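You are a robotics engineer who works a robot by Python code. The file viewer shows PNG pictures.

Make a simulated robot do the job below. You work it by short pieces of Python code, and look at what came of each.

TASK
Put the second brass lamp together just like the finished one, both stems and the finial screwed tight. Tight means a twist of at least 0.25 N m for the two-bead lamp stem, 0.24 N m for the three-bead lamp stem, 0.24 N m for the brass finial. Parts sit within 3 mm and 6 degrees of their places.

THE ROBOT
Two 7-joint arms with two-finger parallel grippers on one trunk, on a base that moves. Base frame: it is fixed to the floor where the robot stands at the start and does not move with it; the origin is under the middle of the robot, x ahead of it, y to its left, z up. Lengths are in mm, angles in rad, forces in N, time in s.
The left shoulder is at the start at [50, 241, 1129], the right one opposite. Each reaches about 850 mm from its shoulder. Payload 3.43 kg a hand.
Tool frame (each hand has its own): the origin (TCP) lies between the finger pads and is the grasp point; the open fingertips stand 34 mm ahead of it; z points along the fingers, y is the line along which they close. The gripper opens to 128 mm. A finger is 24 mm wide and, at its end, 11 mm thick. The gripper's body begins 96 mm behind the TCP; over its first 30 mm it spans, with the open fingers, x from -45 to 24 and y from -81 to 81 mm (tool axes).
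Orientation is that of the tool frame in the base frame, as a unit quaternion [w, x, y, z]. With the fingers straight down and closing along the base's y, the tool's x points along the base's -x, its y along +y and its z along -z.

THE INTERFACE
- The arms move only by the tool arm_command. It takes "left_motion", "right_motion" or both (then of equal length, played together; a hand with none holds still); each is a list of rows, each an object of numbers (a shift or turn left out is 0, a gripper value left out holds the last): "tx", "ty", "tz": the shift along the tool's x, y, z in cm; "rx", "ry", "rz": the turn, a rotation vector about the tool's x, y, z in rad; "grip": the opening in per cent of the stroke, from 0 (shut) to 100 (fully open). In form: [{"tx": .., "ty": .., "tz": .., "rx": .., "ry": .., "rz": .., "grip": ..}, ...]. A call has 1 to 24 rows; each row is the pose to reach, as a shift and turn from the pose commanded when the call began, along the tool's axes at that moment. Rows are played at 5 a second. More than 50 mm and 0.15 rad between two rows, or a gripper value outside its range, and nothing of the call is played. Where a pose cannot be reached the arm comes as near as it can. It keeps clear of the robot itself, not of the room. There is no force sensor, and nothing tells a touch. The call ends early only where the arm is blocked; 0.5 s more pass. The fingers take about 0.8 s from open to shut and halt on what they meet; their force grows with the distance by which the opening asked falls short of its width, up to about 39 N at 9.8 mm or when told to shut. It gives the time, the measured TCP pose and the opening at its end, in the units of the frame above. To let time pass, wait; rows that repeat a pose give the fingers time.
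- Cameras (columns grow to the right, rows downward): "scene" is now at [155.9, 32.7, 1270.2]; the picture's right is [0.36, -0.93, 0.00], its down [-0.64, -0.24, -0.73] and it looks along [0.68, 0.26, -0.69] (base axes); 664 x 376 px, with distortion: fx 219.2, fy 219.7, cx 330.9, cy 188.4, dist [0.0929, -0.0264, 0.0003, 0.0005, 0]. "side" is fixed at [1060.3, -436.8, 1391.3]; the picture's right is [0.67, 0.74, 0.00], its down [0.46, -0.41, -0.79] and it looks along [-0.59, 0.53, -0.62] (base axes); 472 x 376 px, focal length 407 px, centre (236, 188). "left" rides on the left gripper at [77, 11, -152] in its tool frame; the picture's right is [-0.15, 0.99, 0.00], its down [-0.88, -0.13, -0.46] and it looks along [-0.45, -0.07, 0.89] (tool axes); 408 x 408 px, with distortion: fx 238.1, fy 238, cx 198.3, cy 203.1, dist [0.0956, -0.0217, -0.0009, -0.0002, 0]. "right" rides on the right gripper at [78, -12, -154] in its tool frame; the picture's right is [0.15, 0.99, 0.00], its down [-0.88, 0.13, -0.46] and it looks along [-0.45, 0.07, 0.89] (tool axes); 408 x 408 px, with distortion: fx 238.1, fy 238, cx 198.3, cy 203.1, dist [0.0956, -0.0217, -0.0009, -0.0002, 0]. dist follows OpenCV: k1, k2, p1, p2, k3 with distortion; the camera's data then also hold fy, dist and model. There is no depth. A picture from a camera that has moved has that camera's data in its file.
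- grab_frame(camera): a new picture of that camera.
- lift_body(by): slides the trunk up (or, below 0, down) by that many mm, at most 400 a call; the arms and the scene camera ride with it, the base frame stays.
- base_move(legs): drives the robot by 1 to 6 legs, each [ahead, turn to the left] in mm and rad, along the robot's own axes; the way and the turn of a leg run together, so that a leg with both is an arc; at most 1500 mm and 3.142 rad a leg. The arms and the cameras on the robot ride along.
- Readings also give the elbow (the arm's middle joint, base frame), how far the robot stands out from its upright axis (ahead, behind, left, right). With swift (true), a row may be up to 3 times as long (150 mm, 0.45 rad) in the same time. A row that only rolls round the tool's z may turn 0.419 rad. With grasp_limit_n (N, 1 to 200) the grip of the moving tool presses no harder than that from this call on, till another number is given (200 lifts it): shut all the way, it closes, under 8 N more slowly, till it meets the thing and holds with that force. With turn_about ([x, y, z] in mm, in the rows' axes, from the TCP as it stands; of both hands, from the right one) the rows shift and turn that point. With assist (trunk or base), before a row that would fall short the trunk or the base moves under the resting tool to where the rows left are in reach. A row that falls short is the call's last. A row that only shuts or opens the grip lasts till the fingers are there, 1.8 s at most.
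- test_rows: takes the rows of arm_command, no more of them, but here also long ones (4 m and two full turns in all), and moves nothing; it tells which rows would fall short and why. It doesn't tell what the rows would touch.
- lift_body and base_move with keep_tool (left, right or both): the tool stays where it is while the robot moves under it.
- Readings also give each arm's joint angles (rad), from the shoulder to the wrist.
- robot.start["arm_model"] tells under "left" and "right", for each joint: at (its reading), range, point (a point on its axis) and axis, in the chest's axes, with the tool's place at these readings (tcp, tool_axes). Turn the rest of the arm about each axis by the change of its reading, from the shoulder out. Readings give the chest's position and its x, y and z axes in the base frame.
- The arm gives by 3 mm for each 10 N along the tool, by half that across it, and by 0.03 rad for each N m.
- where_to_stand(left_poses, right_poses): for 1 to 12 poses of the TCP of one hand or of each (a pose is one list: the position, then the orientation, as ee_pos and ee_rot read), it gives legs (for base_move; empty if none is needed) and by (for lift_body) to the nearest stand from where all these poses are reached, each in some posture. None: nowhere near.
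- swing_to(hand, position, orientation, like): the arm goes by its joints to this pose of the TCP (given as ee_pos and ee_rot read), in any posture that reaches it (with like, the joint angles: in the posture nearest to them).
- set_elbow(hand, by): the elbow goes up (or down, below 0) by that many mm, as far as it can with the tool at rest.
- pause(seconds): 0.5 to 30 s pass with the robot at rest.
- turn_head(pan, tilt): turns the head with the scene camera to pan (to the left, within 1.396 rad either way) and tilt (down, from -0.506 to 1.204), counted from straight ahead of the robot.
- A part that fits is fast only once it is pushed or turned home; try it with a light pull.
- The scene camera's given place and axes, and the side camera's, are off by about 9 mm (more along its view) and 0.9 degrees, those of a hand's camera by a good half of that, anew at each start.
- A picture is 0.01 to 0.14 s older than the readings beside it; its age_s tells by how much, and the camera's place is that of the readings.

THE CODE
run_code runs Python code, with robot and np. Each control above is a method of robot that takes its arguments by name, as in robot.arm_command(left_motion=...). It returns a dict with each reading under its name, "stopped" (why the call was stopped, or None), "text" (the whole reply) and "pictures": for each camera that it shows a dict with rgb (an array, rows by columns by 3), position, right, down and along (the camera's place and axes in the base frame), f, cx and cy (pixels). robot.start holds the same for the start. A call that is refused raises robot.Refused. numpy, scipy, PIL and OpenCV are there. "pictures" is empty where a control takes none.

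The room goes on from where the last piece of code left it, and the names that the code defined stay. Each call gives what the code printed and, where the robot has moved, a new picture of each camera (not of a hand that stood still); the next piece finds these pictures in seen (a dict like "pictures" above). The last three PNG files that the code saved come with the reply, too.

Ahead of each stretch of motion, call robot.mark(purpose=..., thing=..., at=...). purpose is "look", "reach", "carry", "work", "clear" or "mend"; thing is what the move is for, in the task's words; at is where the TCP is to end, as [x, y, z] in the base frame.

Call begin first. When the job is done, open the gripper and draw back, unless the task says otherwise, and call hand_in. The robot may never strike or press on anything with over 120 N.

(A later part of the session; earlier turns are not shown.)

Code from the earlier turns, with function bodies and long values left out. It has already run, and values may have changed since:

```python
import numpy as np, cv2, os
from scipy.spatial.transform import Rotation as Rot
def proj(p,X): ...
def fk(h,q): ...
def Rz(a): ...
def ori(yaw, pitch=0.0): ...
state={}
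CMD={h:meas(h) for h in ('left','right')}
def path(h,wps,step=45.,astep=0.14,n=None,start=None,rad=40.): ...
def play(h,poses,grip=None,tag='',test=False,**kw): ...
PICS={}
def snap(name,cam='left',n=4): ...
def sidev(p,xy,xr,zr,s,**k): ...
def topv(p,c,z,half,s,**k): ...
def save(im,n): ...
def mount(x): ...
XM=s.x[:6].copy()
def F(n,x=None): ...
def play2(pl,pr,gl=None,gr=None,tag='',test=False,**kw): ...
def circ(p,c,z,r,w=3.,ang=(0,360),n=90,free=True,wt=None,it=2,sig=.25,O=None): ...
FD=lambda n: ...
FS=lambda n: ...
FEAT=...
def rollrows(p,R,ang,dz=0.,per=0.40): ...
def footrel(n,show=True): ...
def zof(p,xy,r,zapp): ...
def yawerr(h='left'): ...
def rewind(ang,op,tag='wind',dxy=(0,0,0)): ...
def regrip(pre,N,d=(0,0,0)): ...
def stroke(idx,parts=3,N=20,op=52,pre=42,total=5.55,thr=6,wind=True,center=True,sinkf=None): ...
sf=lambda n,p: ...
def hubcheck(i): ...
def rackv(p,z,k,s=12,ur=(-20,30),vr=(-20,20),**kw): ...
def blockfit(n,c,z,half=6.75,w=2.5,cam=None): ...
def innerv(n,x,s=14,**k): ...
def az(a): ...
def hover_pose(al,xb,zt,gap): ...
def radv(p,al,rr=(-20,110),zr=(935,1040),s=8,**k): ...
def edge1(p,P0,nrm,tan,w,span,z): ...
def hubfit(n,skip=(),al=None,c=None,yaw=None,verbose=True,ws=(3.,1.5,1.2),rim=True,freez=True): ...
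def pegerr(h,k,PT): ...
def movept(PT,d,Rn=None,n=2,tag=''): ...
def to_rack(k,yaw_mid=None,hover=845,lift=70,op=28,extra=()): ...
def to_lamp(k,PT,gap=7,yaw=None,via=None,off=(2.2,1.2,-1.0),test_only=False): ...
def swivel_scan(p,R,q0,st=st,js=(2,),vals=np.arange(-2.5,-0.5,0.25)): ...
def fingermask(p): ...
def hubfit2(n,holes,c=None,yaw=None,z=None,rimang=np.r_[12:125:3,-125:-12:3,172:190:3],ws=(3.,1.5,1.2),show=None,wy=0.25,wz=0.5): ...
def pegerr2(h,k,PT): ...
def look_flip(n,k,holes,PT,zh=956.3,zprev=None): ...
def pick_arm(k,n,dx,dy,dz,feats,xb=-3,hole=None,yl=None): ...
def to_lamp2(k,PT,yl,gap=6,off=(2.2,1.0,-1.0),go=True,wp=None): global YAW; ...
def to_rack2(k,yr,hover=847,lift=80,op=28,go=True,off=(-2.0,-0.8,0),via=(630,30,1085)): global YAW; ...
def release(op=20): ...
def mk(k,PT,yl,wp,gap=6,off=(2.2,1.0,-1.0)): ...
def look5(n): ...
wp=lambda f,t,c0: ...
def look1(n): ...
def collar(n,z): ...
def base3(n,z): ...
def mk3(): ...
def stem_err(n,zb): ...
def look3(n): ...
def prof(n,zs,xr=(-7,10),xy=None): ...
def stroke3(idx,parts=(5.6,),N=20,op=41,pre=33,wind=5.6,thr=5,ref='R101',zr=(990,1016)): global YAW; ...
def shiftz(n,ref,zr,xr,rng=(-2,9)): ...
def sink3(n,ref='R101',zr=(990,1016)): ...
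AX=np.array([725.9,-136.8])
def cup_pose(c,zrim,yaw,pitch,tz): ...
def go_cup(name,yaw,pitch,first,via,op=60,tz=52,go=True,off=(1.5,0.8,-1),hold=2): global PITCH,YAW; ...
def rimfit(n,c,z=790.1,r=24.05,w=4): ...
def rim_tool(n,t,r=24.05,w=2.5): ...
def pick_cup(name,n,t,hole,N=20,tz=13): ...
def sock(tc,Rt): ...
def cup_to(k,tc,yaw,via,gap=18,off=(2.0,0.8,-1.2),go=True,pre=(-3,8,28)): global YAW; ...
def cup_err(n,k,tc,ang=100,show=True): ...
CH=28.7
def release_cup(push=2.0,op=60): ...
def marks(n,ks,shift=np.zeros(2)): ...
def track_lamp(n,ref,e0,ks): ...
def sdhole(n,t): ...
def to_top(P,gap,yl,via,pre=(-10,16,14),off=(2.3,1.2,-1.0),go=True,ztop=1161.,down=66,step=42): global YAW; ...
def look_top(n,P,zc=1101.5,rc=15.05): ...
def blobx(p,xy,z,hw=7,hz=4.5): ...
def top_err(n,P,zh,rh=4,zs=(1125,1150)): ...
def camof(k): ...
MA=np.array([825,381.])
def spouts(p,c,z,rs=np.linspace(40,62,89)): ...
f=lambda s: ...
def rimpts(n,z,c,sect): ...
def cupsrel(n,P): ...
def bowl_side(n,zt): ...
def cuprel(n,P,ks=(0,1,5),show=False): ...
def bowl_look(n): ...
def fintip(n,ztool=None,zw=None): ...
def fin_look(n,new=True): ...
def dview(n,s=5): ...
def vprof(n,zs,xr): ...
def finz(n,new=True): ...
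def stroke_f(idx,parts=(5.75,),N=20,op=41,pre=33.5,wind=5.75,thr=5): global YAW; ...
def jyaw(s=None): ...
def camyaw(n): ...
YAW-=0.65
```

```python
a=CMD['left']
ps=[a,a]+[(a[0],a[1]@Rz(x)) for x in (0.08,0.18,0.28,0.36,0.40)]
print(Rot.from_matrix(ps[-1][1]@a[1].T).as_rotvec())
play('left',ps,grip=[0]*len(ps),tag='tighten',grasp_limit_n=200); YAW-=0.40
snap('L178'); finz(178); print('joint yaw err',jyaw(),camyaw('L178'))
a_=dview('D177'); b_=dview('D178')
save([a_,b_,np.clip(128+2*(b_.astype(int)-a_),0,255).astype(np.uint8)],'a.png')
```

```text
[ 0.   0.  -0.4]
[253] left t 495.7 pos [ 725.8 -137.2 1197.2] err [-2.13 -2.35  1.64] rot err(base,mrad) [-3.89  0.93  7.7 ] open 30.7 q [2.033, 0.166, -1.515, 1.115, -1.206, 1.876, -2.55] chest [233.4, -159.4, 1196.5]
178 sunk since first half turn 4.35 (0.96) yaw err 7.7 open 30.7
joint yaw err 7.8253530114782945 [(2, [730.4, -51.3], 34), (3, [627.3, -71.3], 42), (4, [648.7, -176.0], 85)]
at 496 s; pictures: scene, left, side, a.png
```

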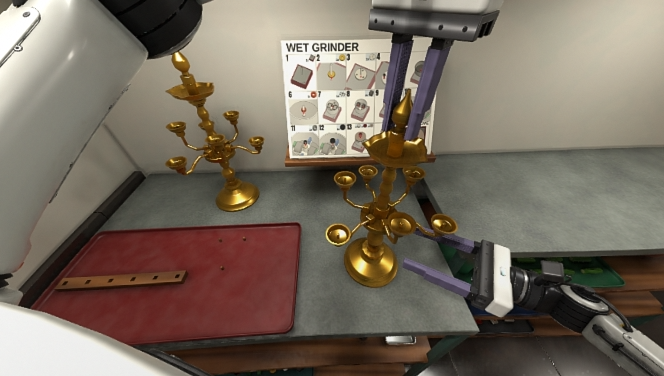

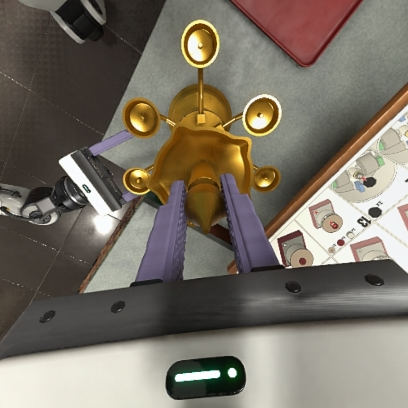

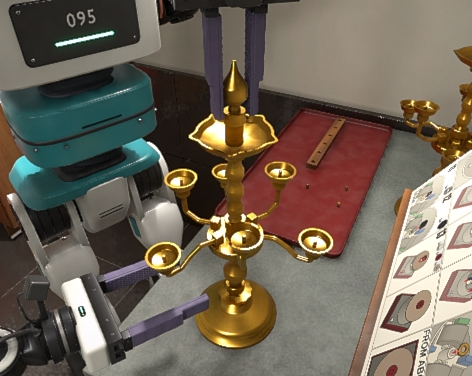

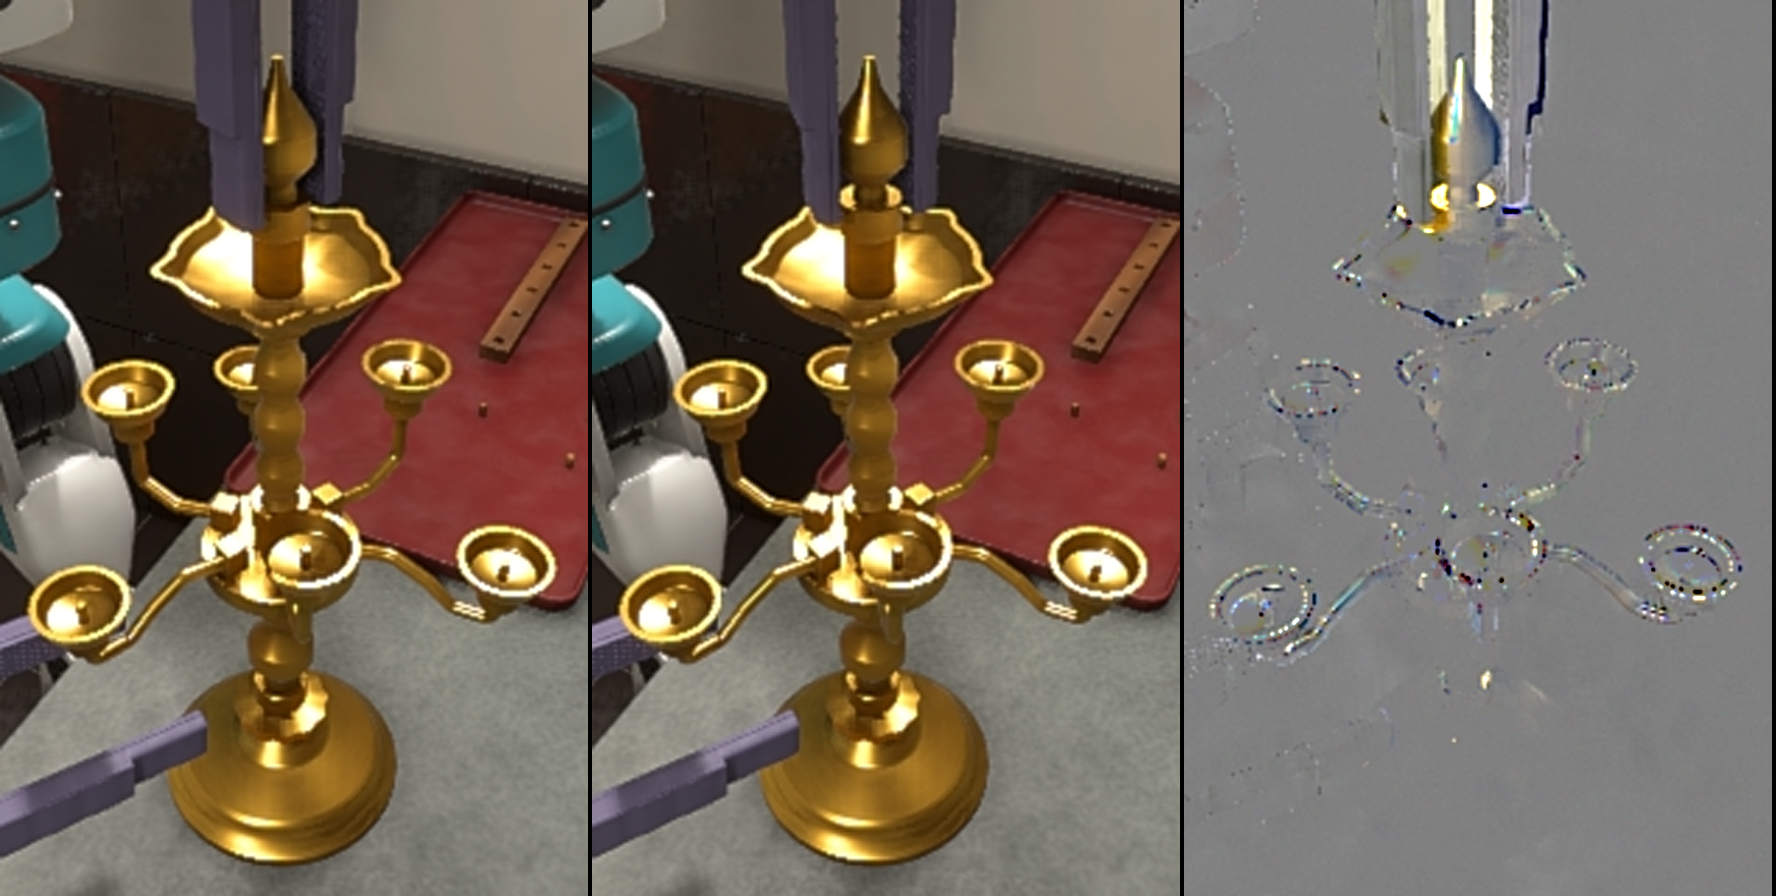

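```python
a=CMD['left']
ps=[(a[0],a[1]@Rz(x)) for x in (0.07,0.15,0.22,0.26)]
play('left',ps,tag='tighten'); YAW-=0.26
snap('L179'); finz(179); print('joint yaw err',jyaw(),camyaw('L179'))
a_=dview('D178'); b_=dview('D179')
save([a_,b_,np.clip(128+2*(b_.astype(int)-a_),0,255).astype(np.uint8)],'a.png')
```

```text
[254] left t 496.7 pos [ 725.9 -137.2 1197.2] err [-2.03 -2.35  1.64] rot err(base,mrad) [-4.45 -0.44  8.71] open 30.7 q [2.016, 0.164, -1.487, 1.114, -1.229, 1.892, -2.801] chest [233.4, -159.5, 1196.6]
179 sunk since first half turn 4.45 (0.96) yaw err 8.7 open 30.7
joint yaw err 10.977393277213357 [(2, [731.1, -51.2], 50), (3, [625.6, -71.0], 50)]
at 497 s; pictures: scene, left, side, a.png
```

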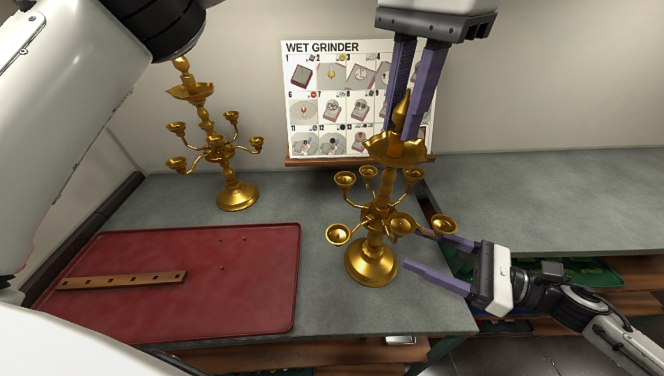

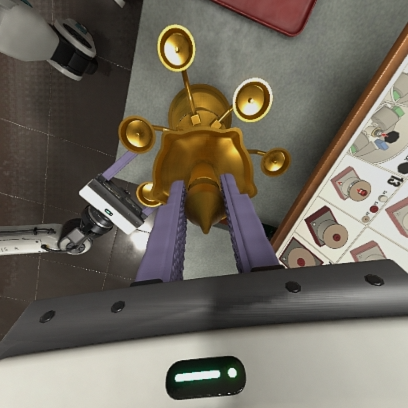

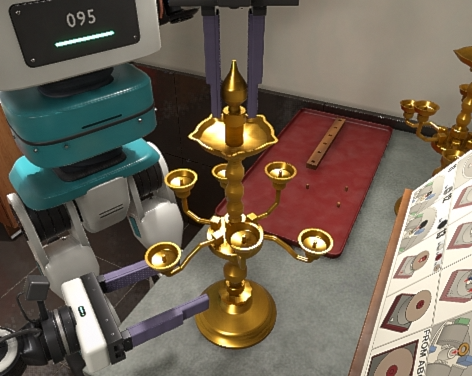

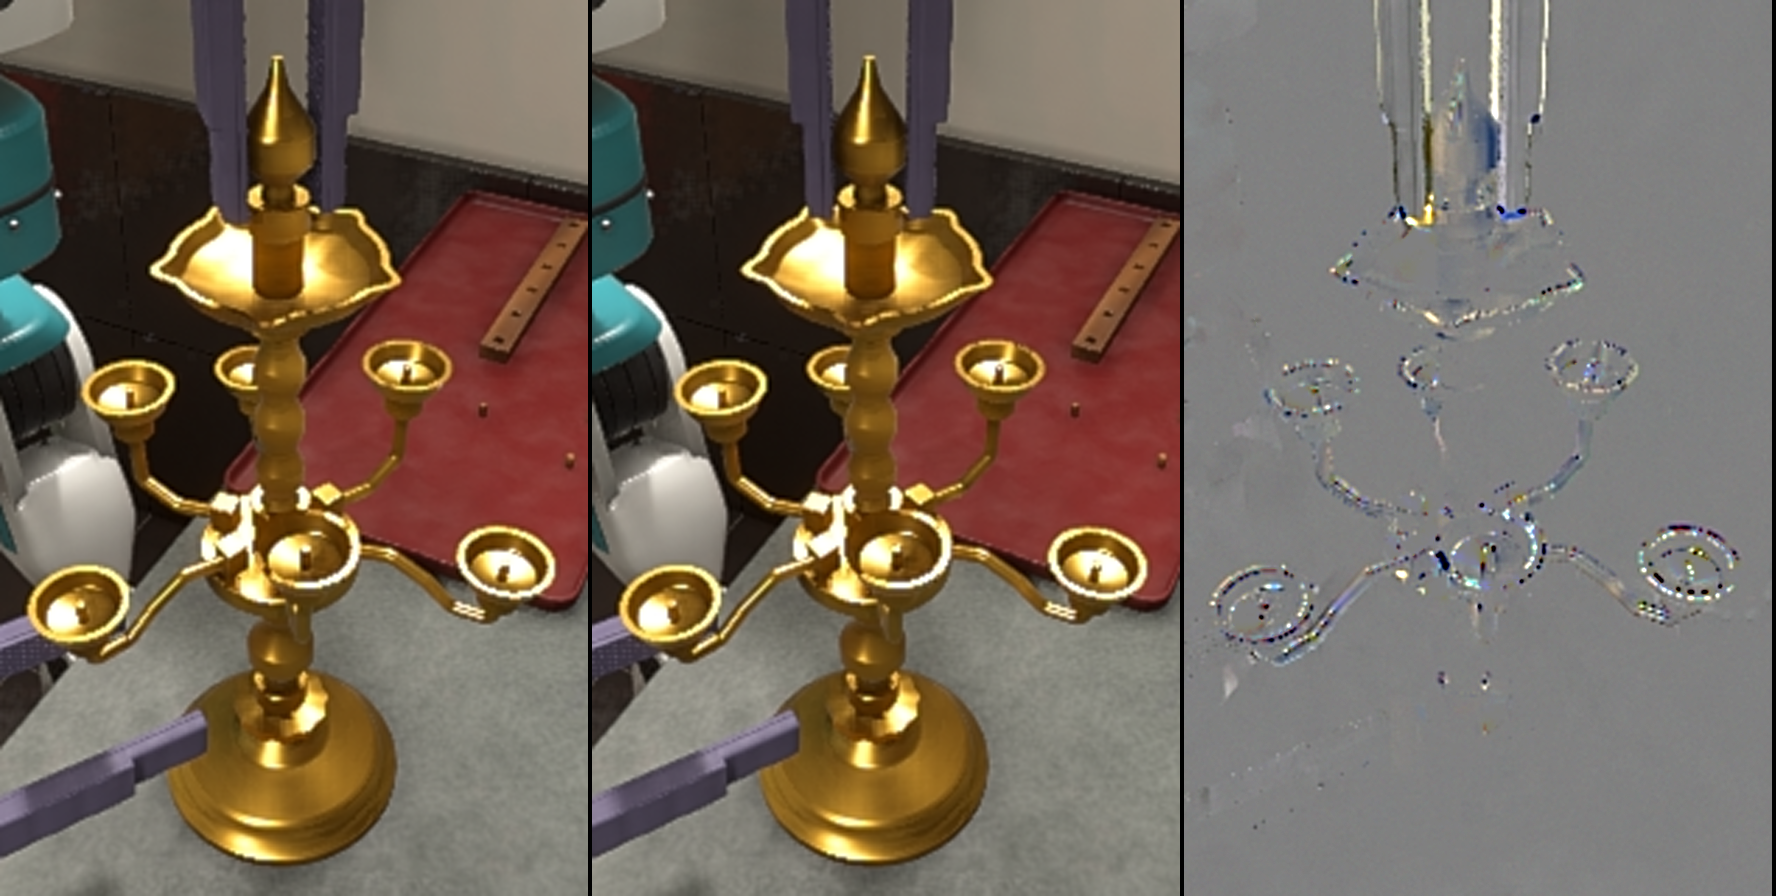

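```python
def imyaw(n,ref):
    # rotation of the table-plane picture between two hand pictures, using the commanded (not measured) orientation
    def tv(k):
        p=dict(PICS[k]); t,Rm=mount(XM); Rc=CMD['left'][1]; R=Rc@Rm; pc=np.array(p['state']['left_ee_pos'])
        p.update(position=pc+Rc@t,right=R[:,0],down=R[:,1],along=R[:,2])
        return cv2.cvtColor(topv(p,(680,0),765,350,0.8,grid=0),cv2.COLOR_RGB2GRAY)
    A=tv(ref); B=tv(n); H=A.shape[0]; yy,xx=np.mgrid[:H,:H]; X=680-350+xx/0.8; Y=350-yy/0.8
    m=((np.hypot(X-750,Y+160)>200)&(cv2.erode((A>0).astype(np.uint8),np.ones((15,15)))>0)&((X-726)*0.745-(Y+137)*0.667<60)).astype(np.uint8)
    P0=cv2.goodFeaturesToTrack(A,150,0.02,6,mask=m); P1,st,_=cv2.calcOpticalFlowPyrLK(A,B,P0,None,winSize=(21,21),maxLevel=2)
    k=st.ravel()==1; M,inl=cv2.estimateAffinePartial2D(P0[k],P1[k],method=cv2.RANSAC,ransacReprojThreshold=0.7)
    return round(1000*np.arctan2(M[1,0],M[0,0]),1),int(inl.sum())
for ref in ['L172','L173a','L174a','L175a']:
    print(ref,'joint yaw err %.1f'%jyaw(PICS[ref]['state']),'picture rotation now vs then (mrad)',imyaw('L179',ref))
print('now',jyaw())
```

```text
L172 joint yaw err -0.3 picture rotation now vs then (mrad) (np.float64(15.9), 43)
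L173a joint yaw err -6.8 picture rotation now vs then (mrad) (np.float64(27.2), 23)
L174a joint yaw err -1.7 picture rotation now vs then (mrad) (np.float64(17.1), 54)
L175a joint yaw err -10.2 picture rotation now vs then (mrad) (np.float64(23.3), 66)
now 10.977393277213357
at 497 s; pictures: none, as the robot has not moved
```

```python
a=CMD['left']; b=CMD['right']
dl=az(np.radians(138)); dr=-az(1.4)
endL=(a[0]+dl*140+[0,0,25],ori(YAW+0.3)); endR=(b[0]+dr*130,b[1])
wl=path('left',[(a[0]+dl*55+[0,0,12],a[1]),endL],n=6); wr=path('right',[endR],n=6)
r=play('left',wl,test=True); assert 'every row' in r['text']
r=play('right',wr,test=True); assert 'every row' in r['text']
robot.mark(purpose='clear',thing='brass finial',at=[float(x) for x in endL[0]])
play2([a,a,a]+wl,[b,b,b]+wr,[52,52,52]+[60]*6,[88]*9)
YAW+=0.3
snap('D180','side',12); snap('S180','scene',16); snap('R180','right',8); snap('L180',n=4)
finz(180,False)
save([dview('D179'),dview('D180')],'a.png')
save([sidev(FS('S180'),MA,(-150,150),(720,1260),1.7,gain=1.3,grid=0),sidev(FS('S180'),AX,(-150,150),(720,1260),1.7,gain=1.3,grid=0)],'b.png')
save(cv2.resize(PICS['R180']['rgb'],None,fx=2,fy=2,interpolation=cv2.INTER_CUBIC),'c.png')
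```

```text
6 every row is in reach
6 every row is in reach
[255] left t 499.4 pos [ 619.1  -42.  1221.2] err [-4.79 -0.83  0.64] rot err(base,mrad) [-4.34 -1.1   2.64] open 59.8 q [2.26, 0.569, -1.597, 1.681, -0.941, 1.831, -2.347] chest [233.1, -157.7, 1194.1]
[255] right t 499.4 pos [ 682.2 -373.7  904.5] err [-1.61 -0.8  -0.5 ] rot err(base,mrad) [-0.93 -5.06 -2.37] open 87.5 q [0.56, 0.991, -0.986, 1.347, -0.326, 1.152, -1.988] chest [233.1, -157.7, 1194.1]
180 sunk since first half turn 4.40 (0.95) yaw err 2.6 open 59.8
at 499 s; pictures: scene, right, left, side, a.png, b.png, c.png
```

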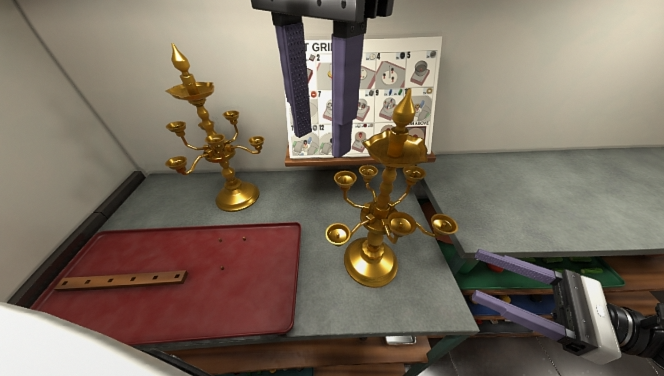

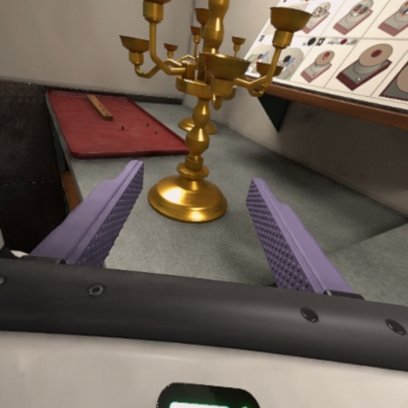

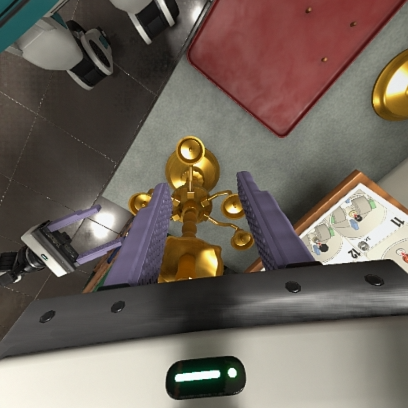

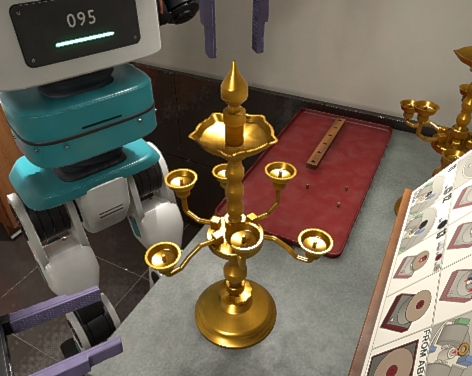

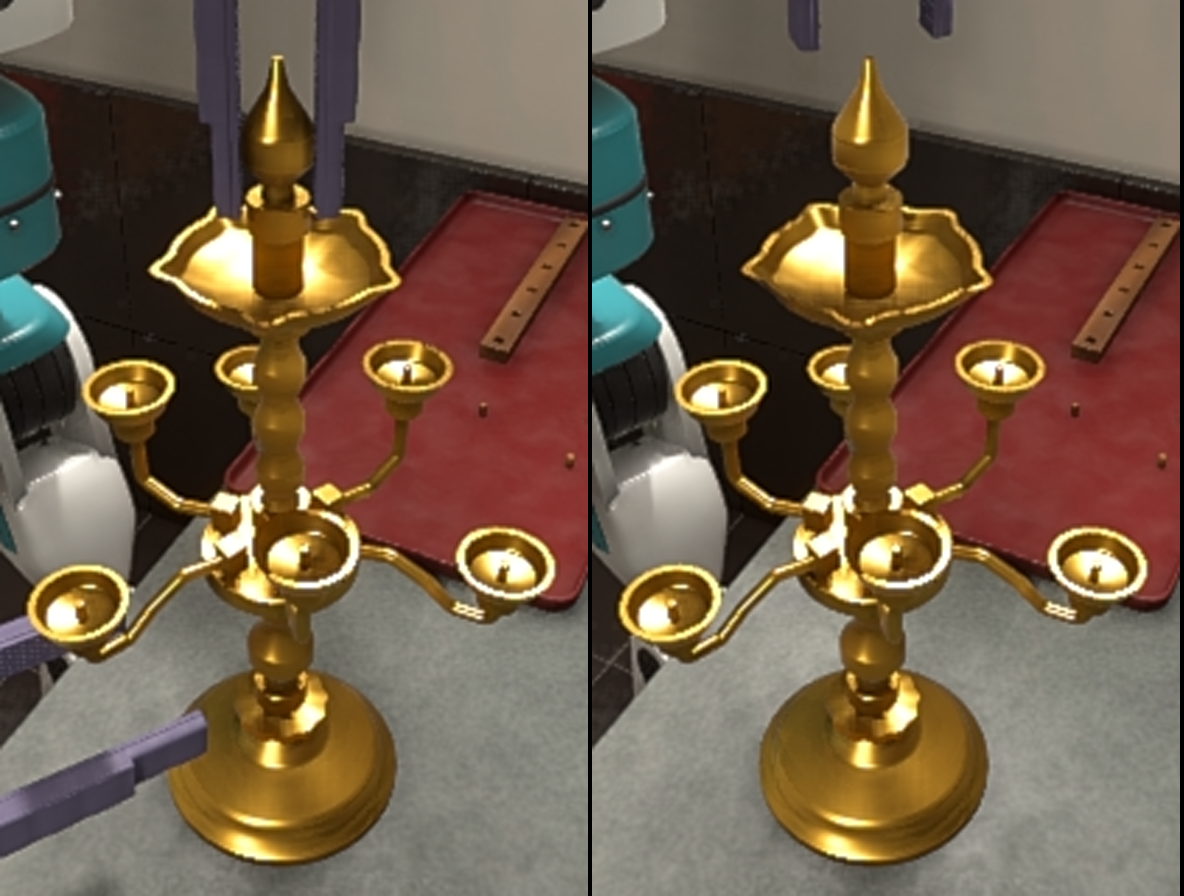

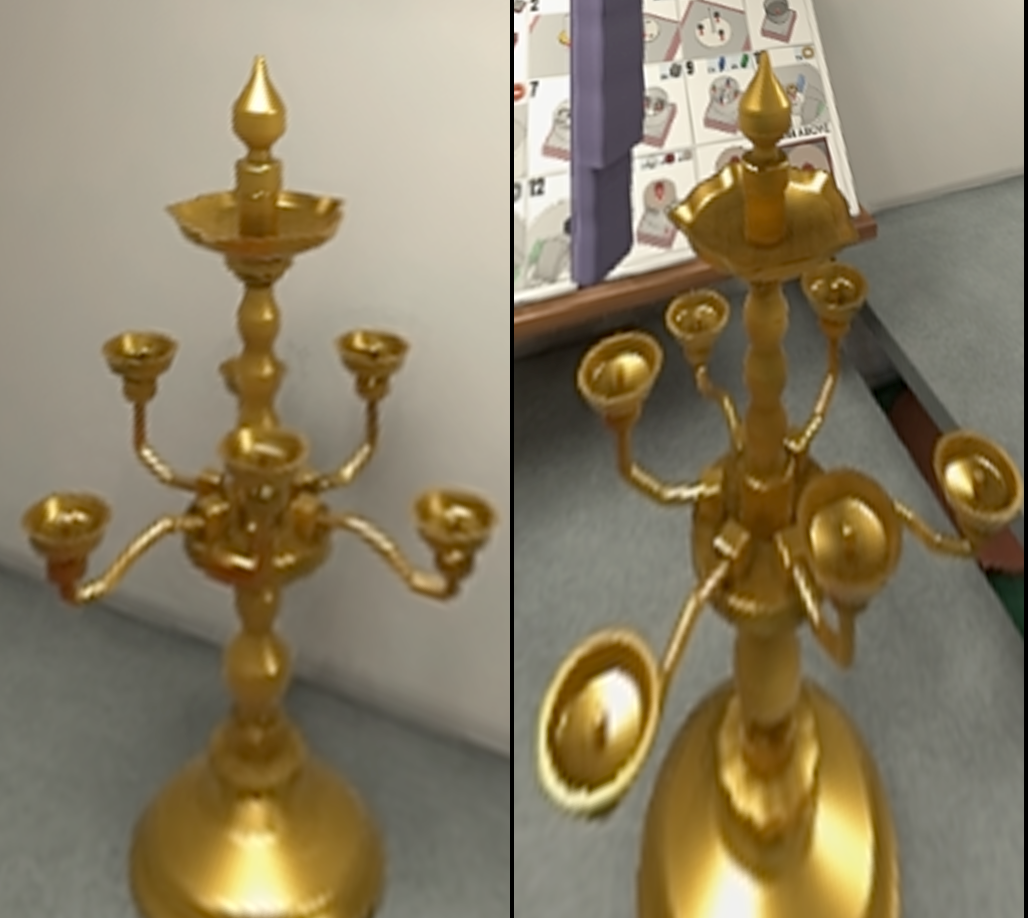

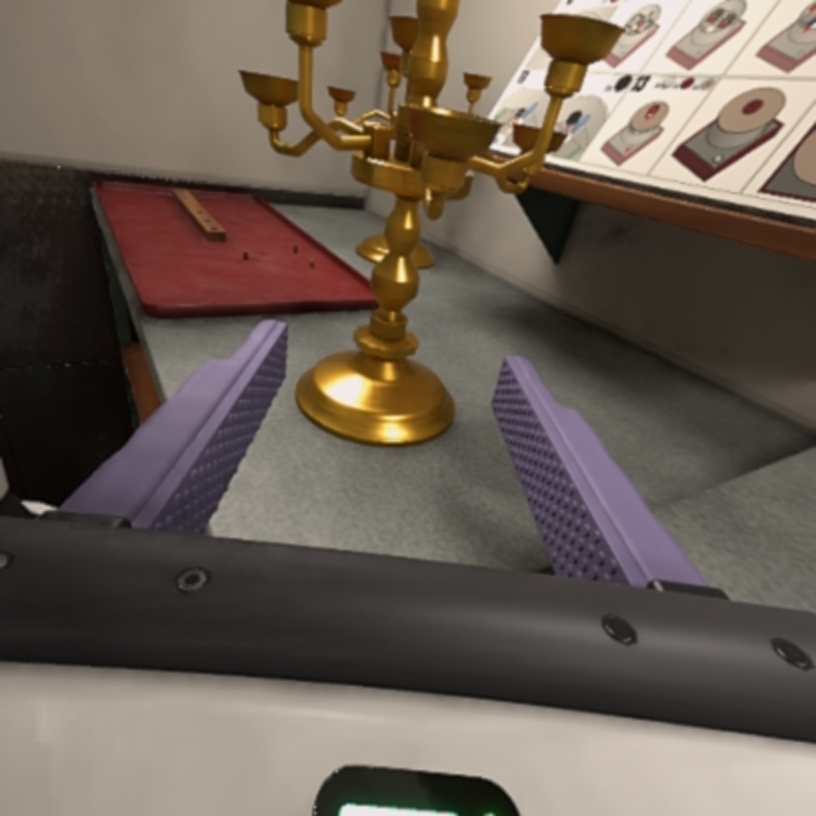

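Request:
hand_in()

```text
Handed in.
```

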